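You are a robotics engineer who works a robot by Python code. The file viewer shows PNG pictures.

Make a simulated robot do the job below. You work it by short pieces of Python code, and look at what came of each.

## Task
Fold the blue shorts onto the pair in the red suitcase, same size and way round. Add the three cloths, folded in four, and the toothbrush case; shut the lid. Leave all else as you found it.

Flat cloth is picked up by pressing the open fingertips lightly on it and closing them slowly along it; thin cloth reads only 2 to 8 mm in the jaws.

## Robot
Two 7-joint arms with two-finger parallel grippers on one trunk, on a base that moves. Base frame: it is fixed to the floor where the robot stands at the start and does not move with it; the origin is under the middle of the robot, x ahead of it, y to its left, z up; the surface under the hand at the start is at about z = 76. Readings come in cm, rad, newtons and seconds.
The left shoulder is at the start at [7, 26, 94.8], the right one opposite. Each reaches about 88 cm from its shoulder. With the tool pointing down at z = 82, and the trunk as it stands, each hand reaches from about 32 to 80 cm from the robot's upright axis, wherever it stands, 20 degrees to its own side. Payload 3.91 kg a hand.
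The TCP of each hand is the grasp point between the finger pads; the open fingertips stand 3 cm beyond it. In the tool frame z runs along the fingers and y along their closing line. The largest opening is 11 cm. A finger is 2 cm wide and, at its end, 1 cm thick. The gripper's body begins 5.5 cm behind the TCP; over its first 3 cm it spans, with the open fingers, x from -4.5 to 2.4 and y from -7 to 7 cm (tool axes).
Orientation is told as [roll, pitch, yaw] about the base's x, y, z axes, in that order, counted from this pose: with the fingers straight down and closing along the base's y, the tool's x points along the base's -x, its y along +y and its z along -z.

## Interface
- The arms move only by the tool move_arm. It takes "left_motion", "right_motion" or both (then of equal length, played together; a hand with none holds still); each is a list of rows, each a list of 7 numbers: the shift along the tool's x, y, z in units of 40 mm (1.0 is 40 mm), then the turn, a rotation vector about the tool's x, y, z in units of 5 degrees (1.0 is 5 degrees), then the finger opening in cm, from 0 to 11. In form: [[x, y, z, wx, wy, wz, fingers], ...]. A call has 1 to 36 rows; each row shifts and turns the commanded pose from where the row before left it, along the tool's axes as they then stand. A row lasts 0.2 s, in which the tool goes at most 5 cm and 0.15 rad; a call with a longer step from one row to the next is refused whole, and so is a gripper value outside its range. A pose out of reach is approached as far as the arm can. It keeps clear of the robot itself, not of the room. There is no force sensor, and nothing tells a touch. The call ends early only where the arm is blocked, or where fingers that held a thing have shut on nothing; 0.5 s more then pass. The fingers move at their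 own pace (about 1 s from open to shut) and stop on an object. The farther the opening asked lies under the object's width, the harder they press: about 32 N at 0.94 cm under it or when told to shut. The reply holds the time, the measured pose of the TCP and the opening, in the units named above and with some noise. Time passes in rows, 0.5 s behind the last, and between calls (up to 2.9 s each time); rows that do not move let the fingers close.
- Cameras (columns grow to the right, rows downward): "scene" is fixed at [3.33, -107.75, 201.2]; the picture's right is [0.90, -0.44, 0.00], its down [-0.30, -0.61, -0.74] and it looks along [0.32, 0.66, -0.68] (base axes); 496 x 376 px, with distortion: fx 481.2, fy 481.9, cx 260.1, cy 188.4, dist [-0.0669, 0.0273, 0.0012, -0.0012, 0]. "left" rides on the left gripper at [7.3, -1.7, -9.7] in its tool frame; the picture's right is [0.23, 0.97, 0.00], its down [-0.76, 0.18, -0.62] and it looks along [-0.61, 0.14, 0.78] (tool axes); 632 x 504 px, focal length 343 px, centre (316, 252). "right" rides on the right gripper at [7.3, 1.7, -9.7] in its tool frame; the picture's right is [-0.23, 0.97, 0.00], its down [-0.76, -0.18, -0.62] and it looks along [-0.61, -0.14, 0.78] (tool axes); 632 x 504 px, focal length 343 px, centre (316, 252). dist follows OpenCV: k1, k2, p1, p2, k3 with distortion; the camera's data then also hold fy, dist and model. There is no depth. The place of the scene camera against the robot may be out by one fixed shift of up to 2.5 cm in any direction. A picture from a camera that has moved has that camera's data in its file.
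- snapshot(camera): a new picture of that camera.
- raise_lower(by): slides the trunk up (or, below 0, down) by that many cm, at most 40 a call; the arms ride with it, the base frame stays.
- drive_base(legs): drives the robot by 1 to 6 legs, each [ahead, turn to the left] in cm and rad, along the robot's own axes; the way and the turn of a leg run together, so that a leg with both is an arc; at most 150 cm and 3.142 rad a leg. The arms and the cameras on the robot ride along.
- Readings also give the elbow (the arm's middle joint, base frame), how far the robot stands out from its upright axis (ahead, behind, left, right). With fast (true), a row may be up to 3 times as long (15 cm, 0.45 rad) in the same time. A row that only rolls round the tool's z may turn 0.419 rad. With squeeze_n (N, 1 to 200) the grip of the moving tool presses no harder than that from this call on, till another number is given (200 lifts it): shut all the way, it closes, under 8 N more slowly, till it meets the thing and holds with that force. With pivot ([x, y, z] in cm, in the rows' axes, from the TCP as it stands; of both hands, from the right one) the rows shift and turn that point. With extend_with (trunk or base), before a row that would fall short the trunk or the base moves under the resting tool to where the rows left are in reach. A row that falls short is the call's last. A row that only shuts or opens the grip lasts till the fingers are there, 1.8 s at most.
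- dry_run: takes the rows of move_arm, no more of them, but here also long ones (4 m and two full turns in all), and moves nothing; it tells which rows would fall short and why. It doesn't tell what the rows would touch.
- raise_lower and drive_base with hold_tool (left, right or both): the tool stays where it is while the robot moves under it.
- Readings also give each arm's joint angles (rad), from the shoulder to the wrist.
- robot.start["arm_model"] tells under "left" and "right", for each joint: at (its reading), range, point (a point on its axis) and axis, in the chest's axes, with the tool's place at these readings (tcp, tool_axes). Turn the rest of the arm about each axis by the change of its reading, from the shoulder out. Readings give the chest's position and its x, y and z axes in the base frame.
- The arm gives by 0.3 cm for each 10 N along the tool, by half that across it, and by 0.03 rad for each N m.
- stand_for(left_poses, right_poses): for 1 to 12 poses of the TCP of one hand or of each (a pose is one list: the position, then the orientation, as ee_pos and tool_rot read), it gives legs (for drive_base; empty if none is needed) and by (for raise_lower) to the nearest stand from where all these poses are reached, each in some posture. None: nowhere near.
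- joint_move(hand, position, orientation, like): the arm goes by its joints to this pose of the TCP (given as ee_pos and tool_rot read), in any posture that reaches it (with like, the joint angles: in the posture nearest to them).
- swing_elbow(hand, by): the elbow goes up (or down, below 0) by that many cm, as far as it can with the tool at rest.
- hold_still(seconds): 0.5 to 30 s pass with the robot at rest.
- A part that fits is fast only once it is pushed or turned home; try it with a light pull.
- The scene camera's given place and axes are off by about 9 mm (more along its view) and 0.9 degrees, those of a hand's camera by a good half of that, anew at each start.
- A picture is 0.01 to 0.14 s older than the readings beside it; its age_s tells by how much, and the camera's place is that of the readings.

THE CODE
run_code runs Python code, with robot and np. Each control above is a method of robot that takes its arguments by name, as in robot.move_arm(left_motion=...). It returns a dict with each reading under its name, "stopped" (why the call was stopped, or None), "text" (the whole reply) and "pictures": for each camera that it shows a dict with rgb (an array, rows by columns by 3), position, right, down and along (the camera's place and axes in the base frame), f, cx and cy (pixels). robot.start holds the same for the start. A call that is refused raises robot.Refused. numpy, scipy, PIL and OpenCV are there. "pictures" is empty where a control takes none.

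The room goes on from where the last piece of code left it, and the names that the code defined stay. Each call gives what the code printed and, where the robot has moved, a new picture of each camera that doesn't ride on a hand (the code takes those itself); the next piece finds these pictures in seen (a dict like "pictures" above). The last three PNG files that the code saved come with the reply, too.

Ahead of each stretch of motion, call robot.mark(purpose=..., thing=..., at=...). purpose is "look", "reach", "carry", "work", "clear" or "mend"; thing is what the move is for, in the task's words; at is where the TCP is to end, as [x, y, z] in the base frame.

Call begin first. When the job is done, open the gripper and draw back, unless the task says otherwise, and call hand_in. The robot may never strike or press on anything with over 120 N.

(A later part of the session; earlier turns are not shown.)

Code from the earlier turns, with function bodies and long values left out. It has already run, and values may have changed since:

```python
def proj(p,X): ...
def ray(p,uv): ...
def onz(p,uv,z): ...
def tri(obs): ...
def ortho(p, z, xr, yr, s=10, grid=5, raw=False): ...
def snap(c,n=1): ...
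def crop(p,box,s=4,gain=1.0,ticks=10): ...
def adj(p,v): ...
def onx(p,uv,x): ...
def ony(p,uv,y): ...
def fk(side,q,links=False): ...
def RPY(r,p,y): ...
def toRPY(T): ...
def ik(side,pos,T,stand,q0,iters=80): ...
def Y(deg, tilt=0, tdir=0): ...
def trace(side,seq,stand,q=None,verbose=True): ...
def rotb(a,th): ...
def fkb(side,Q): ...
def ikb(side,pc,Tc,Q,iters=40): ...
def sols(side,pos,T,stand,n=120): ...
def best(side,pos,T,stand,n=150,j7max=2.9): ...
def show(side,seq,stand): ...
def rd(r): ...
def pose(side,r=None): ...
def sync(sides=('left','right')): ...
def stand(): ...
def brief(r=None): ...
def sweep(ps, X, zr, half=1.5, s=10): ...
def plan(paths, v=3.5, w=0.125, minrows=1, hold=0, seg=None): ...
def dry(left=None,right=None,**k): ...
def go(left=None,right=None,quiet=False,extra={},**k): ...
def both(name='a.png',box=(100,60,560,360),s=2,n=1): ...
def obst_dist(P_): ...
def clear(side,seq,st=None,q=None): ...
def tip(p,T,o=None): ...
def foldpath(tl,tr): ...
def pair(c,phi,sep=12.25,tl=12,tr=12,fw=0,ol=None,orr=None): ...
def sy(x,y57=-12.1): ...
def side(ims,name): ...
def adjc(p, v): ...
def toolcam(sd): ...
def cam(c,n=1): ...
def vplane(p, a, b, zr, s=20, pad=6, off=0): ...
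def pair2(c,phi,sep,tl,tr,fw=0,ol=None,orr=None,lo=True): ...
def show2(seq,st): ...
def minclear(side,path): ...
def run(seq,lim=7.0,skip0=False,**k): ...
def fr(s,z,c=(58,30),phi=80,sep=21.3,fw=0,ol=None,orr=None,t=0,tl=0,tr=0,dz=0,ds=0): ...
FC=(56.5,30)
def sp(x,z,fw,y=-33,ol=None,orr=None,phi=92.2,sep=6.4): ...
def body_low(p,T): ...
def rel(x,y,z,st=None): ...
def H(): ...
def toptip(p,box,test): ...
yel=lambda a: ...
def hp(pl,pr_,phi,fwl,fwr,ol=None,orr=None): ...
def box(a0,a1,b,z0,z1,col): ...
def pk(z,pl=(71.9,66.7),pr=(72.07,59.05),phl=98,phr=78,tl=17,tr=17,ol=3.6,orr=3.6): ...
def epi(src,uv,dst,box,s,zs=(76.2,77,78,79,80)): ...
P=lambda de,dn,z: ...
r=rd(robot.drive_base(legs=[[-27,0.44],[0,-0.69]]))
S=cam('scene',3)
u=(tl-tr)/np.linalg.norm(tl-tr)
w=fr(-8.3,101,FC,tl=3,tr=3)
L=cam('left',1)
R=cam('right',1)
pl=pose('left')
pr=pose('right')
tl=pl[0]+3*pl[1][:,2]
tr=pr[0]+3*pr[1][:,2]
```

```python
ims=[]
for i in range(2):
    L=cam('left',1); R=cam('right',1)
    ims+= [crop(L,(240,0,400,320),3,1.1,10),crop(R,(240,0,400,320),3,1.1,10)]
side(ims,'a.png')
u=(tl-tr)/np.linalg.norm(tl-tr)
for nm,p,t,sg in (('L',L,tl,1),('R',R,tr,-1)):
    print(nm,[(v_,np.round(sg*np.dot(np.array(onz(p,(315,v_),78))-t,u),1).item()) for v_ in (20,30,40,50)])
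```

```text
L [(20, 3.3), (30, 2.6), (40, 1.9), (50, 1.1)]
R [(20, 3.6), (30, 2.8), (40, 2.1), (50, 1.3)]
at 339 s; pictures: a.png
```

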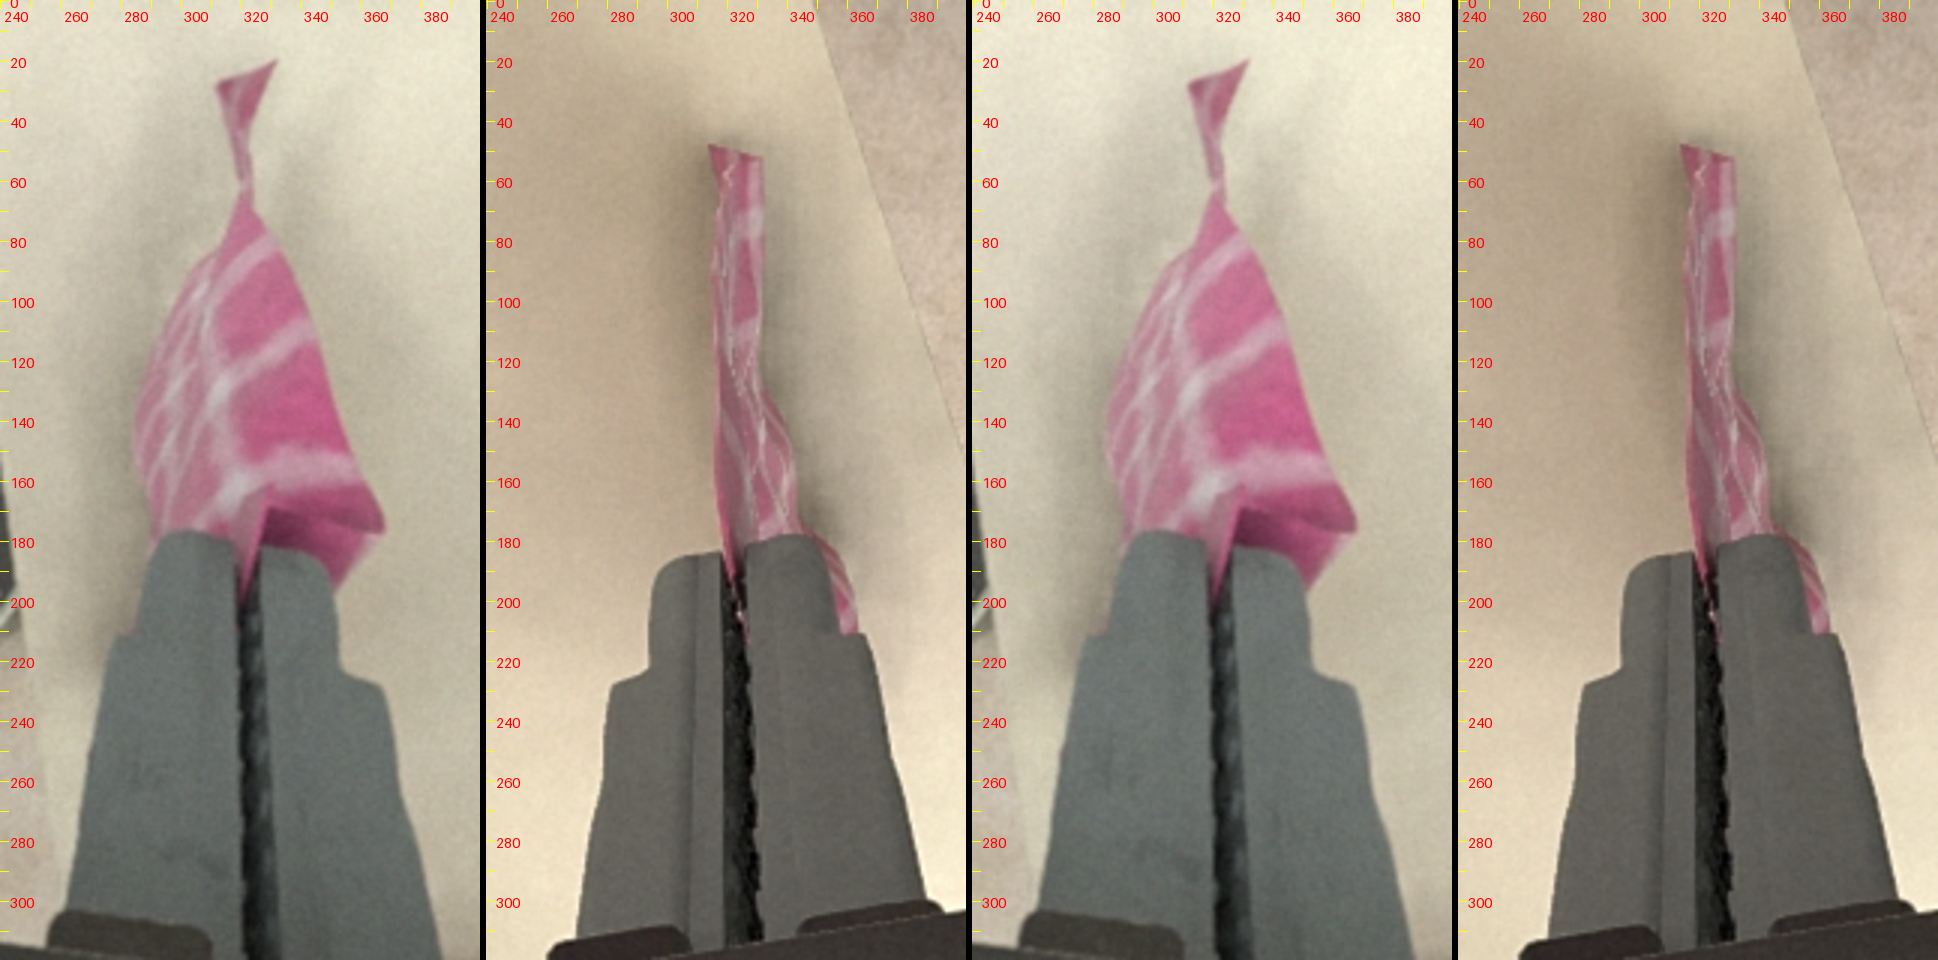

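```python
K=dict(sep=21.4,tl=3,tr=3,dz=-0.7)
run([fr(-8.3,99.2,FC,**K),fr(-4.8,96.7,FC,**K),fr(0.5,92.2,FC,**K),fr(7.5,85.3,FC,**K)],v=[1.2,1.5,1.8,1.8])
L=cam('left',2); R=cam('right',2)
side([ortho(p,76.2,(43,70),(12,48),s=25,grid=5) for p in (L,R)],'a.png')
both('b.png',(60,0,580,340))
```

```text
left clear [45.7, 43.3, 39.9, 35.5]
right clear [16.5, 14.6, 11.7, 8.5]
rows 15 every row is in reach
rows 15
t 342.3 stopped None base [10.58, 4.94, 0.474] chest [10.56, 4.57, 108.8]
  left [65.75, 39.38, 87.92] [   0.2   -3.  -100. ] open 0.17 q [ 1.89 -0.15 -2.35  0.9  -1.04  0.79  0.48] elb [40.2, 40.5, 118.5] cmd [65.77 39.39 87.95]
  right [62.08, 18.01, 88.6] [-0.1 -3.  80.1] open 0.2 q [ 2.01  0.26 -2.06  1.8  -1.07  0.3   2.18] elb [62.4, -6.0, 123.5] cmd [62.   18.01 88.65]
at 342 s; pictures: scene, a.png
```

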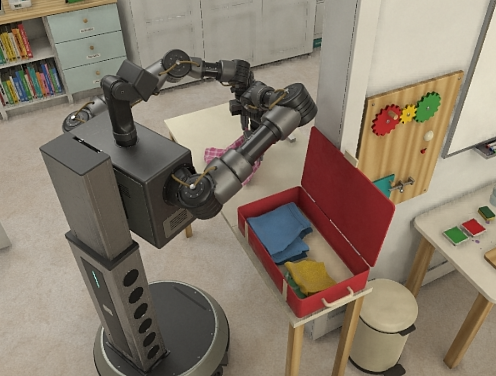

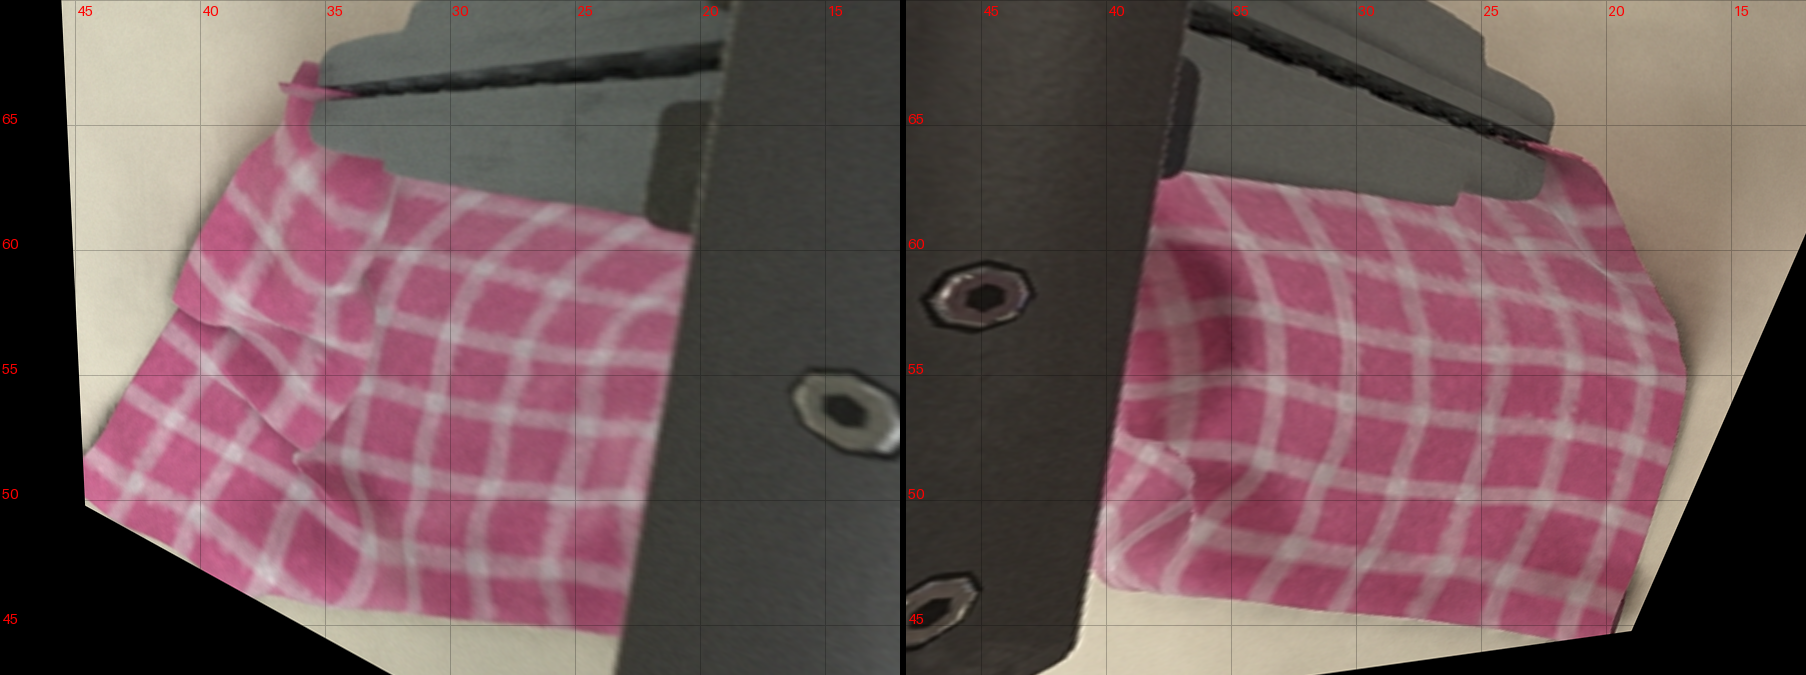

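View /workdir/runs/start0/b.png

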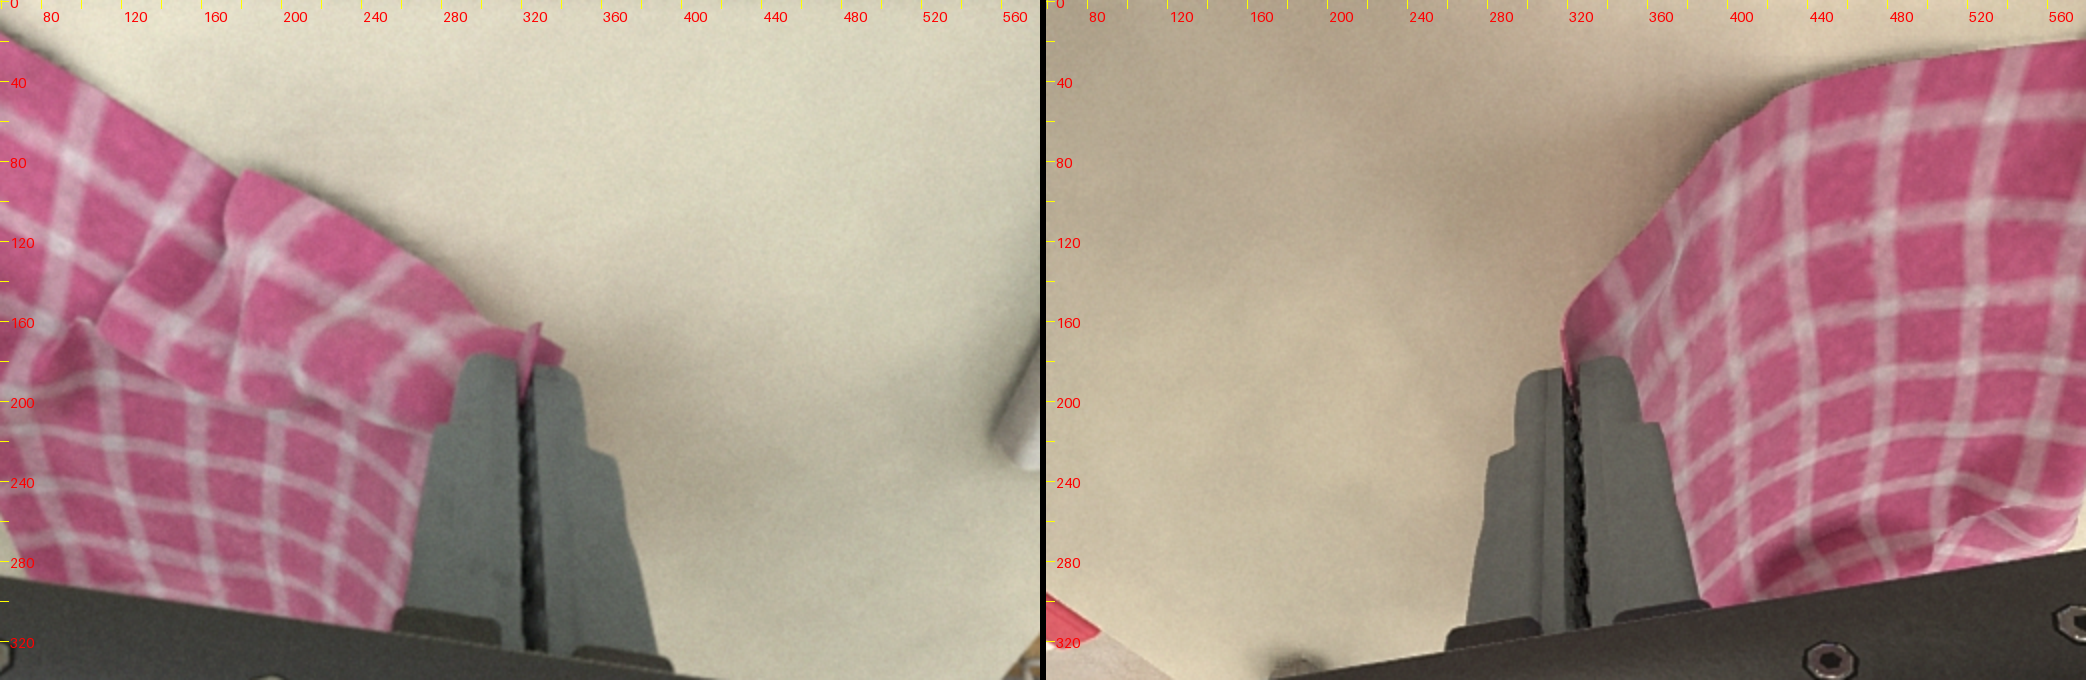

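```python
for c,s,z,fw in (((56.8,31.2),10,85.3,0),((56.8,31.2),11,85.3,0),((56.8,31.2),11,85.3,10),((56.8,31.2),12,85,18),((57,32.5),12,85,18)):
    w=fr(s,z,c,sep=22.6,tl=3,tr=3,dz=0,ds=0.8,fw=fw)
    print(c,s,z,fw,np.round(w[0][0],1),np.round(w[1][0],1), minclear('right',[w[1]]))
    dry([w[0]],[w[1]])
```

```text
(56.8, 31.2) 10 85.3 0 [69.  40.7 88.3] [64.3 18.3 88.3] [8.2]
rows 2 left hand would fall short: row 2 (row 2: joint 3 at its end (1 is at the shoulder); short by 0.7 cm and 0.0 rad; another posture of the arm reaches the last pose; with extend_with the robot looks for a place from which the rows are in reach)
(56.8, 31.2) 11 85.3 0 [70.  40.5 88.3] [65.2 18.1 88.3] [8.0]
rows 2 left hand would fall short: row 2 (row 2: joint 3 at its end (1 is at the shoulder); short by 1.7 cm and 0.0 rad; another posture of the arm reaches the last pose; with extend_with the robot looks for a place from which the rows are in reach)
(56.8, 31.2) 11 85.3 10 [69.5 40.6 88.3] [64.7 18.2 88.3] [8.9]
rows 2 every row is in reach
(56.8, 31.2) 12 85 18 [70.1 40.5 87.8] [65.3 18.1 87.8] [9.2]
rows 3 every row is in reach
(57, 32.5) 12 85 18 [70.3 41.8 87.8] [65.5 19.4 87.8] [9.3]
rows 3 every row is in reach
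at 342 s; pictures: scene
```

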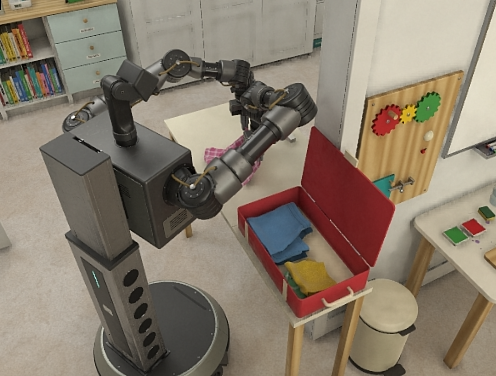

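```python
FC2=(56.8,31.2)
run([fr(8.3,85.8,(56.7,30.8),sep=22.6,tl=3,tr=3,dz=0,ds=0.6,fw=4),fr(11.5,85.5,FC2,sep=22.6,tl=3,tr=3,dz=0,ds=0.8,fw=12)],v=[0.7,1.0],w=0.06)
L=cam('left',2); R=cam('right',2)
side([ortho(p,76.2,(43,72),(12,50),s=24,grid=5) for p in (L,R)],'a.png')
side([crop(L,(0,0,420,330),2,1.1,20),crop(R,(212,0,632,330),2,1.1,20)],'b.png')
```

```text
left clear [36.2, 37.8]
right clear [8.8, 9.0]
rows 7 every row is in reach
rows 7
t 344.3 stopped None base [10.59, 4.94, 0.474] chest [10.58, 4.53, 108.8]
  left [69.92, 40.45, 88.38] [  12.1   -2.8 -100.6] open 0.17 q [ 1.87 -0.07 -2.24  0.9  -0.92  0.61  0.5 ] elb [39.6, 43.1, 117.9] cmd [69.9  40.52 88.43]
  right [65.16, 18.12, 88.49] [-12.2  -2.9  80.6] open 0.2 q [ 2.04  0.2  -2.11  1.8  -1.13  0.15  2.2 ] elb [61.4, -3.7, 124.2] cmd [65.13 18.1  88.43]
at 344 s; pictures: scene, a.png, b.png
```

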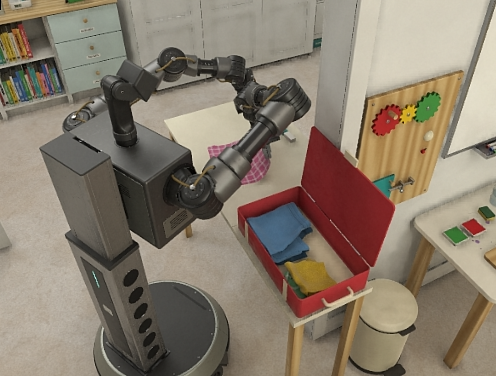

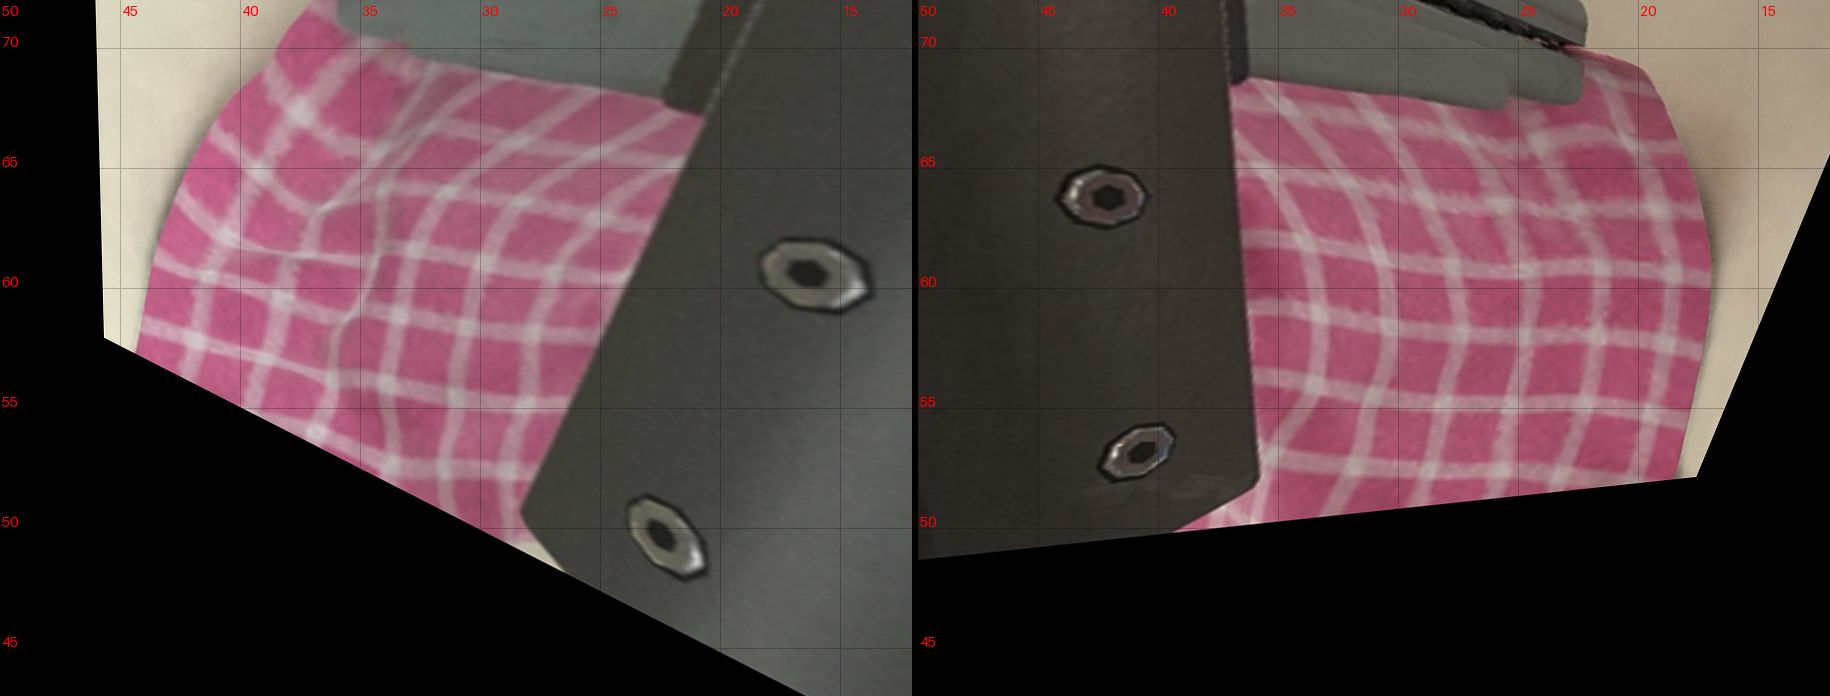

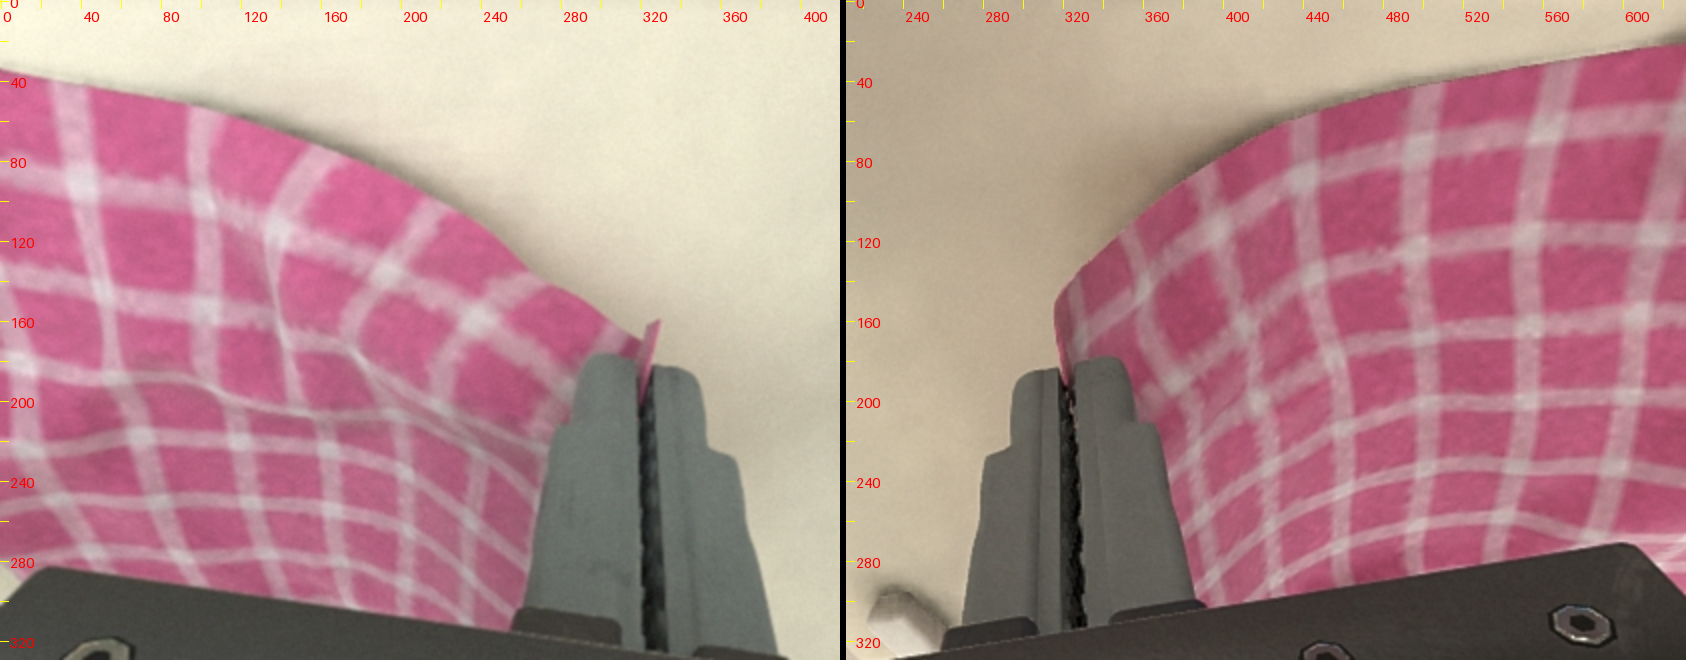

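```python
K=dict(sep=22.9,tl=3,tr=3)
run([fr(7,87.3,FC2,ds=0.8,fw=5,**K),fr(1.5,86.2,FC2,ds=0.8,fw=-2,**K)],v=1.5,w=0.06)
L=cam('left',2); R=cam('right',2)
side([ortho(p,76.2,(43,68),(12,50),s=25,grid=5) for p in (L,R)],'a.png')
side([crop(L,(60,0,480,330),2,1.1,20),crop(R,(152,0,572,330),2,1.1,20)],'b.png')
```

```text
left clear [38.8, 39.3]
right clear [9.6, 9.1]
rows 8 every row is in reach
rows 8
t 346.4 stopped None base [10.59, 4.94, 0.474] chest [10.58, 4.54, 108.72]
  left [60.76, 42.29, 89.19] [  -1.7   -3.  -100. ] open 0.17 q [ 1.96  0.03 -2.24  1.17 -1.1   0.67  0.5 ] elb [37.2, 46.01, 121.4] cmd [60.79 42.28 89.19]
  right [56.0, 19.61, 89.19] [ 1.8 -2.9 80. ] open 0.2 q [ 2.02  0.2  -1.99  1.92 -1.06  0.3   2.36] elb [61.5, -3.9, 124.1] cmd [55.97 19.56 89.19]
at 346 s; pictures: scene, a.png, b.png
```

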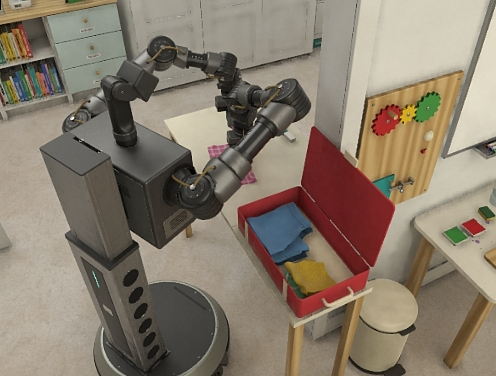

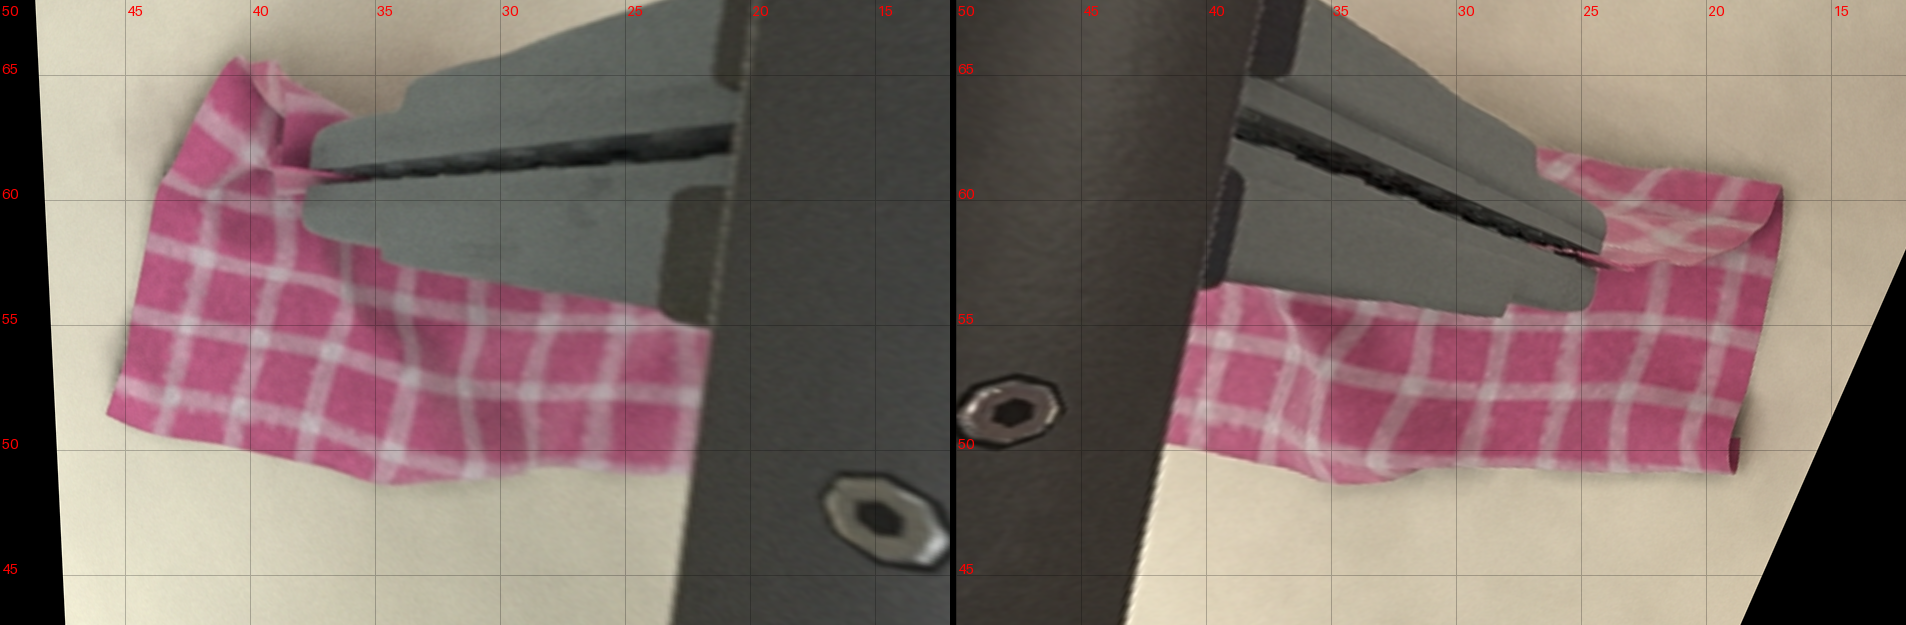

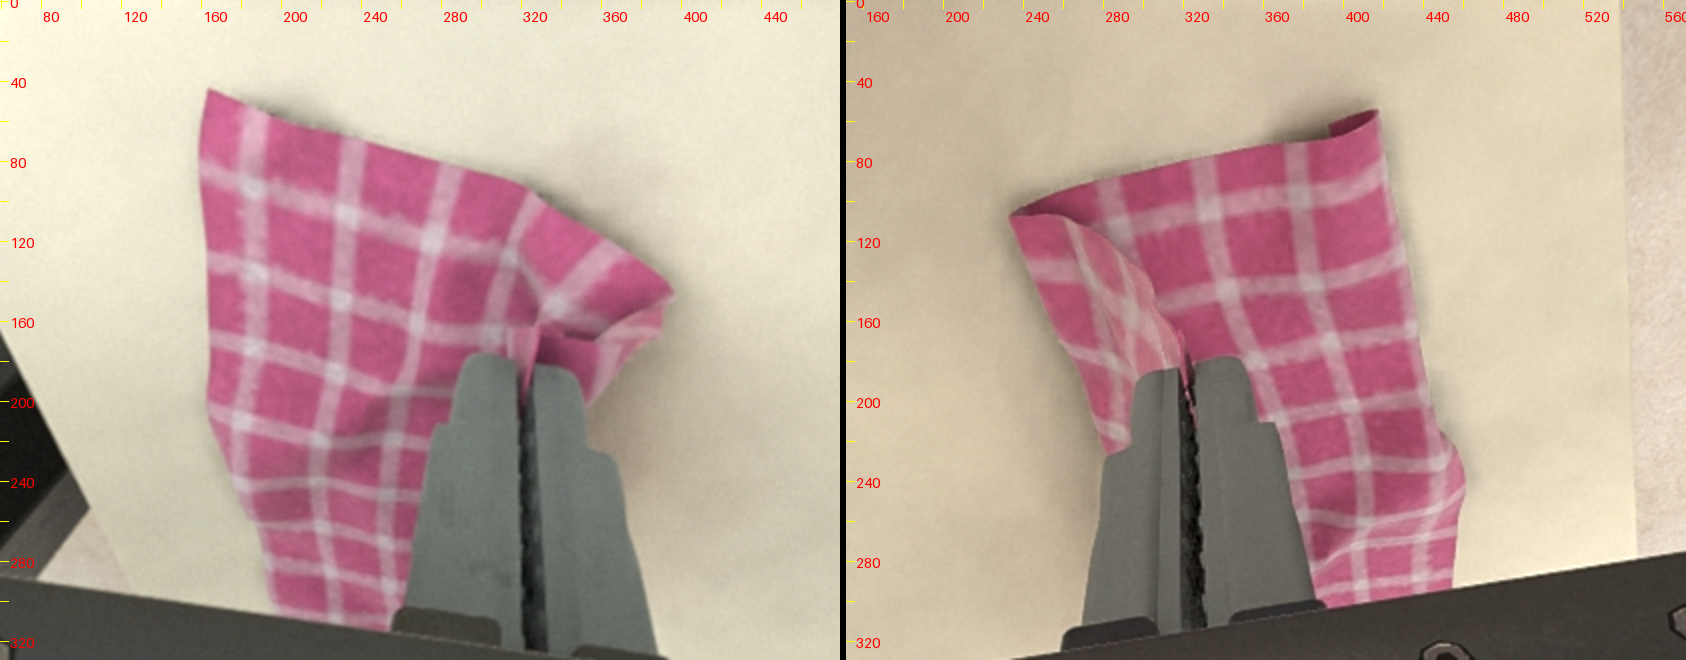

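```python
robot.mark(purpose='mend',thing='pink cloth',at=[46.5,33,105.5])
K=dict(sep=23.0,tl=3,tr=3)
run([fr(-3,92,FC2,ds=0.4,fw=-1,dz=-0.3,**K),fr(-8,99,FC2,dz=-0.5,**K),fr(-10.5,102.3,FC2,dz=-0.5,**K)],v=[2.2,2,1.2],w=0.06)
ims=[]
for i in range(2):
    L=cam('left',1); R=cam('right',1)
    ims+= [crop(L,(260,0,380,200),4,1.1,10),crop(R,(260,0,380,200),4,1.1,10)]
side(ims,'a.png')
S=cam('scene',2); crop(S,(170,90,260,190),9,1.1,10).save('b.png')
```

```text
left clear [41.1, 44.3, 47.2]
right clear [10.4, 13.3, 16.9]
rows 13 every row is in reach
rows 13
t 349.4 stopped None base [10.58, 4.94, 0.474] chest [10.52, 4.57, 108.75]
  left [48.43, 44.47, 104.97] [   0.    -3.  -100.2] open 0.17 q [ 2.36  0.34 -2.13  1.68 -1.21  0.74  0.62] elb [24.2, 52.2, 133.5] cmd [ 48.48  44.5  105.05]
  right [44.38, 21.59, 105.61] [ 0.1 -3.1 80.2] open 0.2 q [ 2.35  0.09 -1.67  1.98 -1.16  0.65  2.65] elb [53.2, -3.1, 135.1] cmd [ 44.44  21.54 105.55]
at 351 s; pictures: scene, a.png, b.png
```

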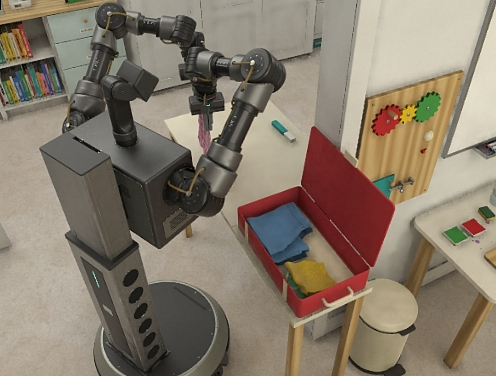

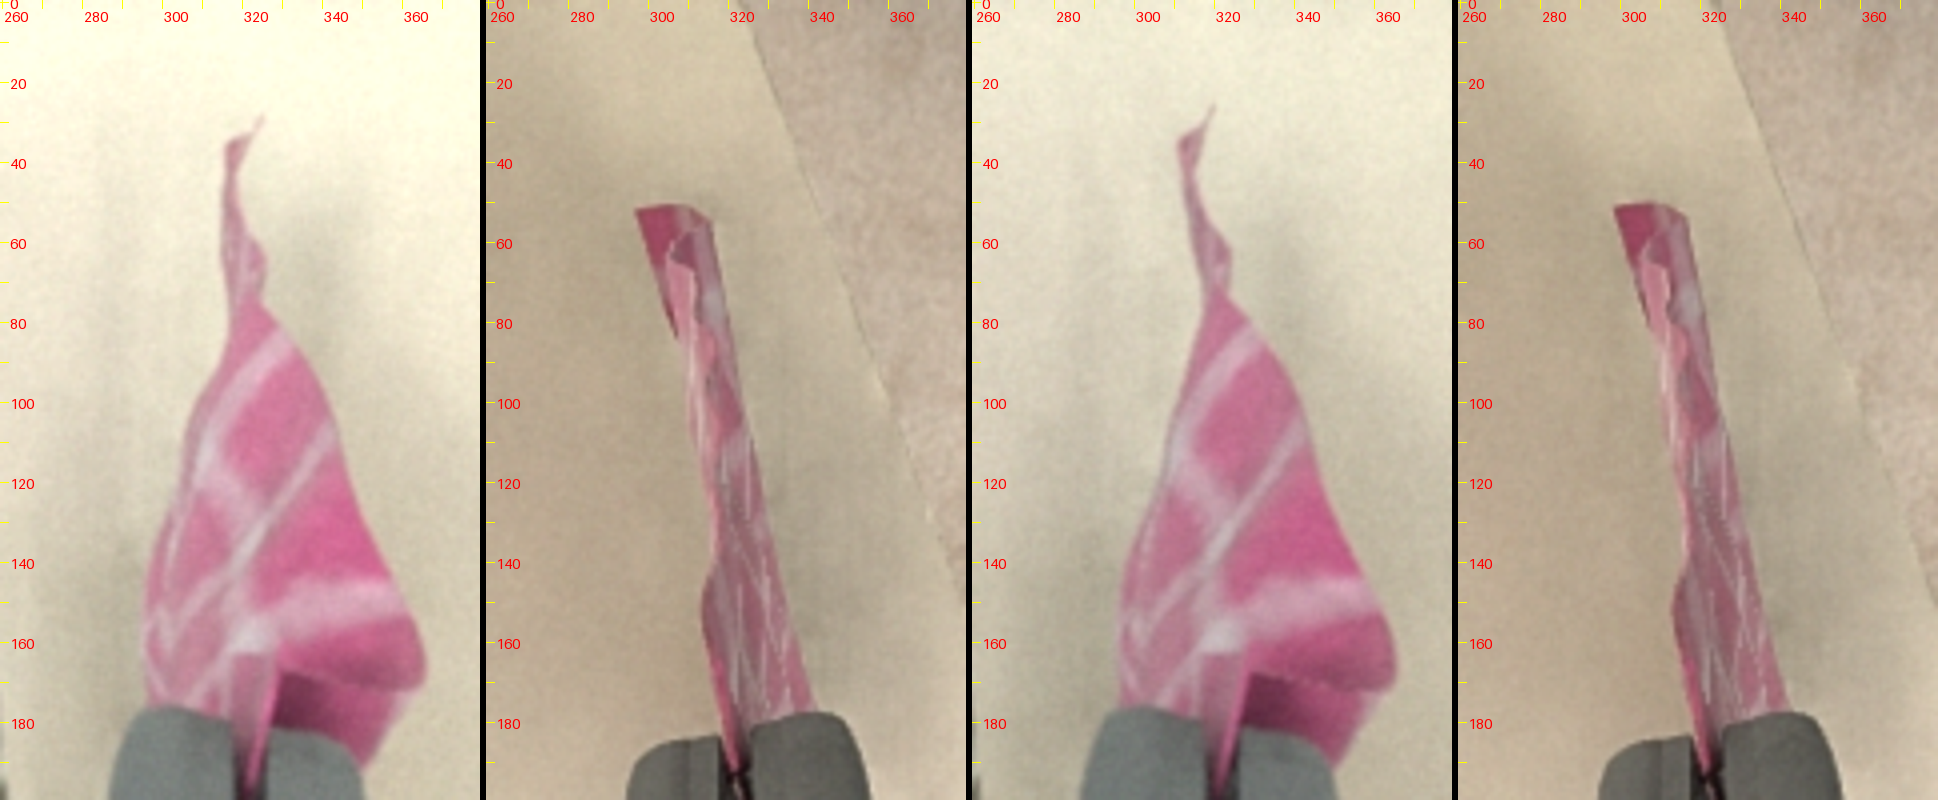

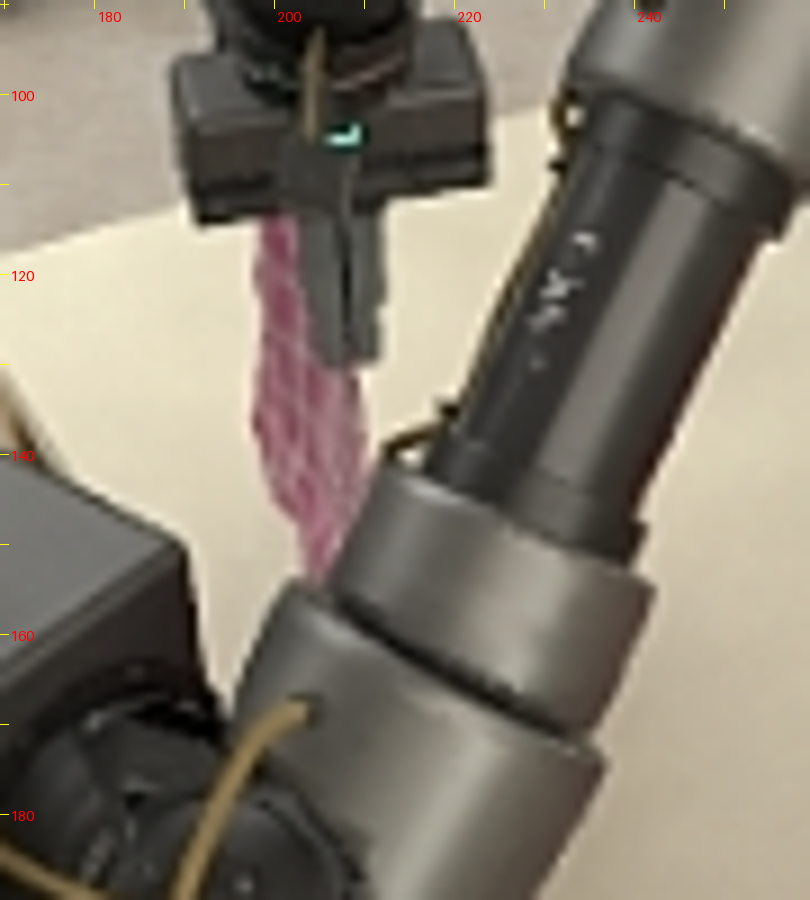

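```python
def fe(x,z,phi,fw=0,y=33,dz=0,sep=23.0):
    return fr(0,z,(x,y),phi=phi,sep=sep,fw=fw,tl=3,tr=3,dz=dz)
seq=[fe(39,102,89,-6,dz=-0.4),fe(38,97.5,90,-6,dz=-0.4),fe(42,96,89,-2,dz=-0.4),fe(49,93,86,0,y=32.6,dz=-0.3),fe(56,89.5,83,2,y=31.8),fe(62,87,81,6,y=30.6),fr(10,85.8,FC2,sep=23,tl=3,tr=3,fw=10)]
dry([w[0] for w in seq],[w[1] for w in seq])
print(minclear('right',[w[1] for w in seq]))
for w in seq[:3]: print(np.round(w[0][0],1),np.round(w[1][0],1))
print(clear('right',[w[1] for w in seq[:3]]))
```

```text
rows 15 every row is in reach
[17.7, 16.4, 16.0, 13.7, 11.4, 10.1, 9.3]
[ 39.5  44.6 104.8] [ 39.1  21.3 105.2]
[ 38.3  44.7 100.3] [ 38.3  21.3 100.7]
[42.3 44.7 98.8] [41.9 21.3 99.2]
Traceback (most recent call last):
  File "code128", line 7, in <module>
    print(clear('right',[w[1] for w in seq[:3]]))
          ~~~~~^^^^^^^^^^^^^^^^^^^^^^^^^^^^^^^^^
  File "code17", line 13, in clear
    for pos,T in seq:
        ^^^^^
ValueError: too many values to unpack (expected 2)
at 351 s; pictures: scene
```

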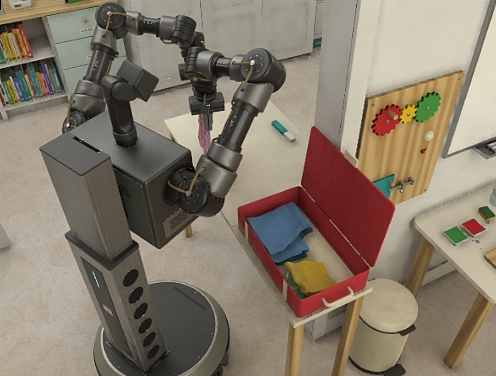

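```python
run(seq[:2],v=[1.6,1.3],w=0.06)
L=cam('left',1); R=cam('right',1)
side([crop(L,(220,0,420,200),4,1.1,10),crop(R,(220,0,420,200),4,1.1,10)],'a.png')
```

```text
left clear [49.7, 53.2]
right clear [17.7, 16.4]
rows 11 every row is in reach
rows 11
t 353.5 stopped None base [10.59, 4.94, 0.474] chest [10.56, 4.56, 108.78]
  left [38.31, 44.6, 100.24] [ -5.8  -3.3 -89.9] open 0.17 q [ 2.34  0.55 -2.06  2.08 -1.21  0.65  0.99] elb [19.3, 57.8, 131.3] cmd [ 38.31  44.66 100.28]
  right [38.27, 21.39, 100.69] [ 6.1 -2.9 89.5] open 0.2 q [ 2.23  0.04 -1.61  2.11 -1.05  0.55  2.72] elb [54.8, -0.2, 131.9] cmd [ 38.31  21.34 100.68]
at 354 s; pictures: scene, a.png
```

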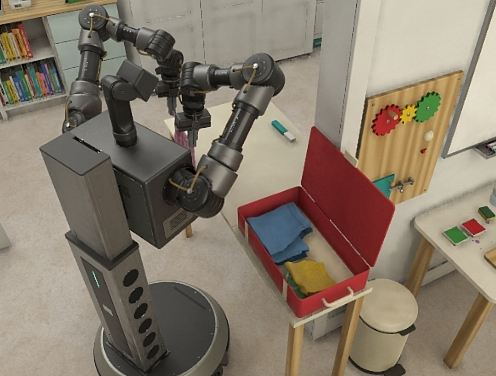

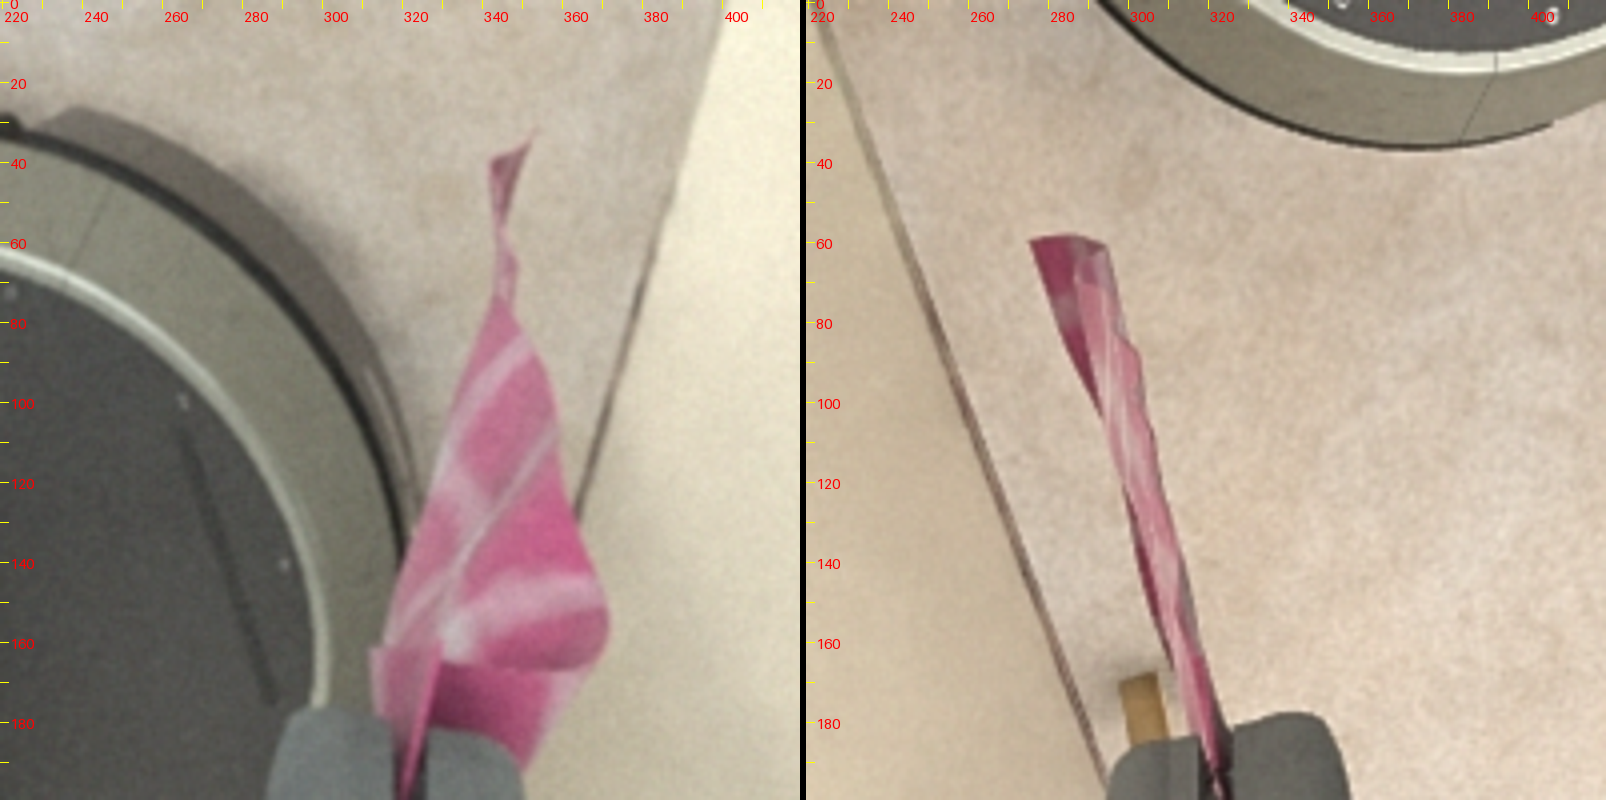

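```python
robot.mark(purpose='work',thing='pink cloth',at=[66.3,29.5,88.7])
seq2=[fe(42,95,89,-2,dz=-0.4),fe(49,91.8,86,0,y=32.6,dz=-0.3),fe(56,88.8,83,2,y=31.8,dz=-0.2),fe(62,86.8,81,6,y=30.6),fr(10,85.8,FC2,sep=23,tl=3,tr=3,fw=10)]
run(seq2[:4],v=[1.5,1.8,1.8,1.6],w=0.06)
L=cam('left',1); R=cam('right',1)
side([ortho(p,76.2,(38,68),(12,50),s=24,grid=5) for p in (L,R)],'a.png')
S=cam('scene',2); crop(S,(180,120,290,210),8,1.1,10).save('b.png')
```

```text
left clear [52.1, 48.1, 44.0, 41.2]
right clear [15.7, 13.3, 11.1, 9.9]
rows 18 every row is in reach
rows 18
t 358.4 stopped None base [10.58, 4.94, 0.474] chest [10.56, 4.57, 108.68]
  left [63.57, 42.1, 89.71] [  6.   -3.  -99.4] open 0.17 q [ 1.96  0.06 -2.2   1.18 -1.01  0.57  0.56] elb [36.7, 47.1, 121.3] cmd [63.51 42.16 89.78]
  right [59.89, 19.15, 89.81] [-6.  -3.1 81.5] open 0.2 q [ 2.05  0.19 -2.03  1.88 -1.12  0.23  2.28] elb [61.0, -3.7, 125.0] cmd [59.87 19.14 89.78]
at 359 s; pictures: scene, a.png, b.png
```

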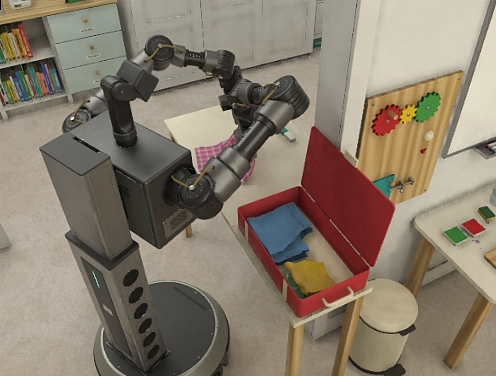

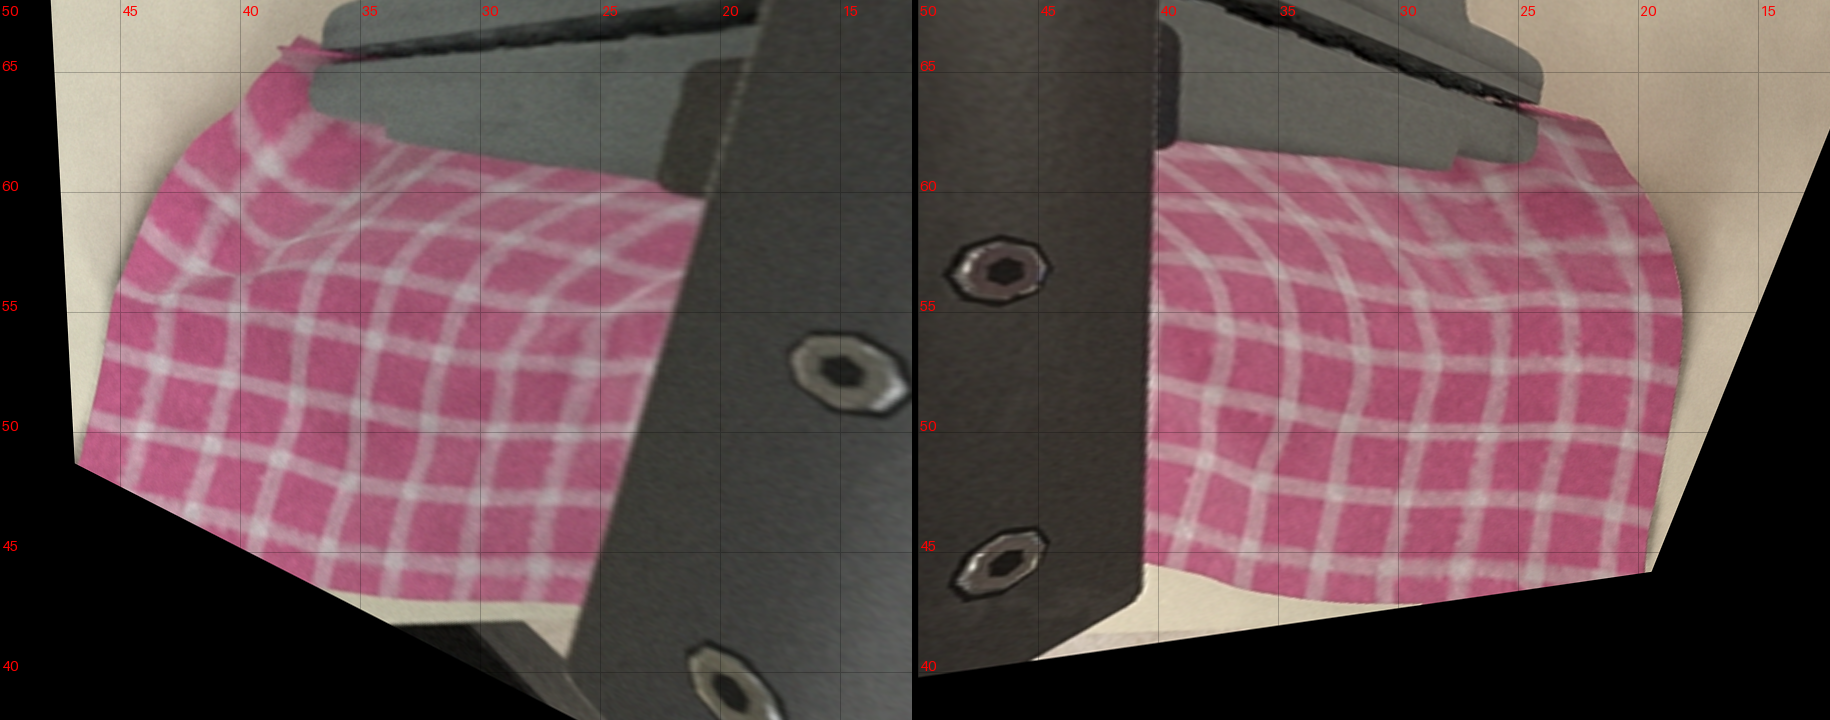

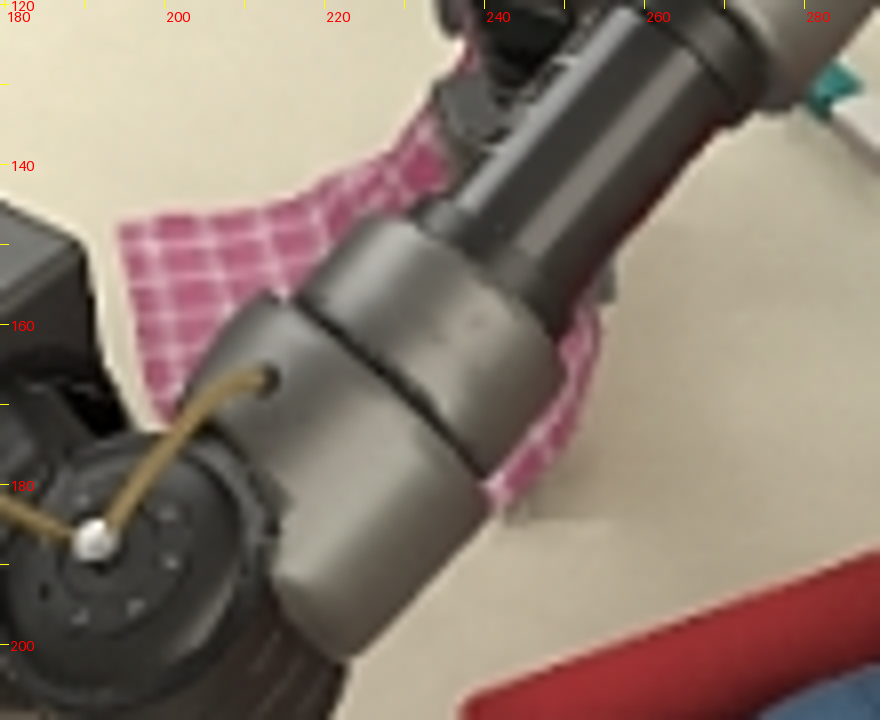

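```python
K=dict(sep=23.2,tl=3,tr=3)
run([fr(10.5,85.8,FC2,ds=0.6,fw=11,**K),fr(9.0,87.3,FC2,ds=0.6,fw=8,**K),fr(5,88,FC2,ds=0.5,fw=3,**K),fr(0,86.7,FC2,ds=0.3,fw=-2,**K)],v=[1.4,1.4,1.6,1.6],w=0.06)
L=cam('left',2); R=cam('right',2)
side([ortho(p,76.2,(42,68),(12,50),s=25,grid=5) for p in (L,R)],'a.png')
side([crop(L,(60,0,480,330),2,1.1,20),crop(R,(152,0,572,330),2,1.1,20)],'b.png')
```

```text
left clear [39.2, 38.9, 39.2, 40.2]
right clear [9.4, 9.5, 9.7, 9.5]
rows 13 every row is in reach
rows 13
t 361.6 stopped None base [10.59, 4.94, 0.474] chest [10.56, 4.57, 108.72]
  left [59.08, 42.75, 89.74] [  -1.7   -3.  -100. ] open 0.17 q [ 2.    0.08 -2.25  1.28 -1.06  0.65  0.56] elb [35.9, 47.5, 122.8] cmd [59.09 42.73 89.69]
  right [54.68, 19.59, 89.74] [ 2.1 -2.9 79.8] open 0.2 q [ 2.03  0.2  -1.96  1.95 -1.07  0.3   2.4 ] elb [61.3, -3.8, 124.4] cmd [54.71 19.63 89.69]
at 362 s; pictures: scene, a.png, b.png
```

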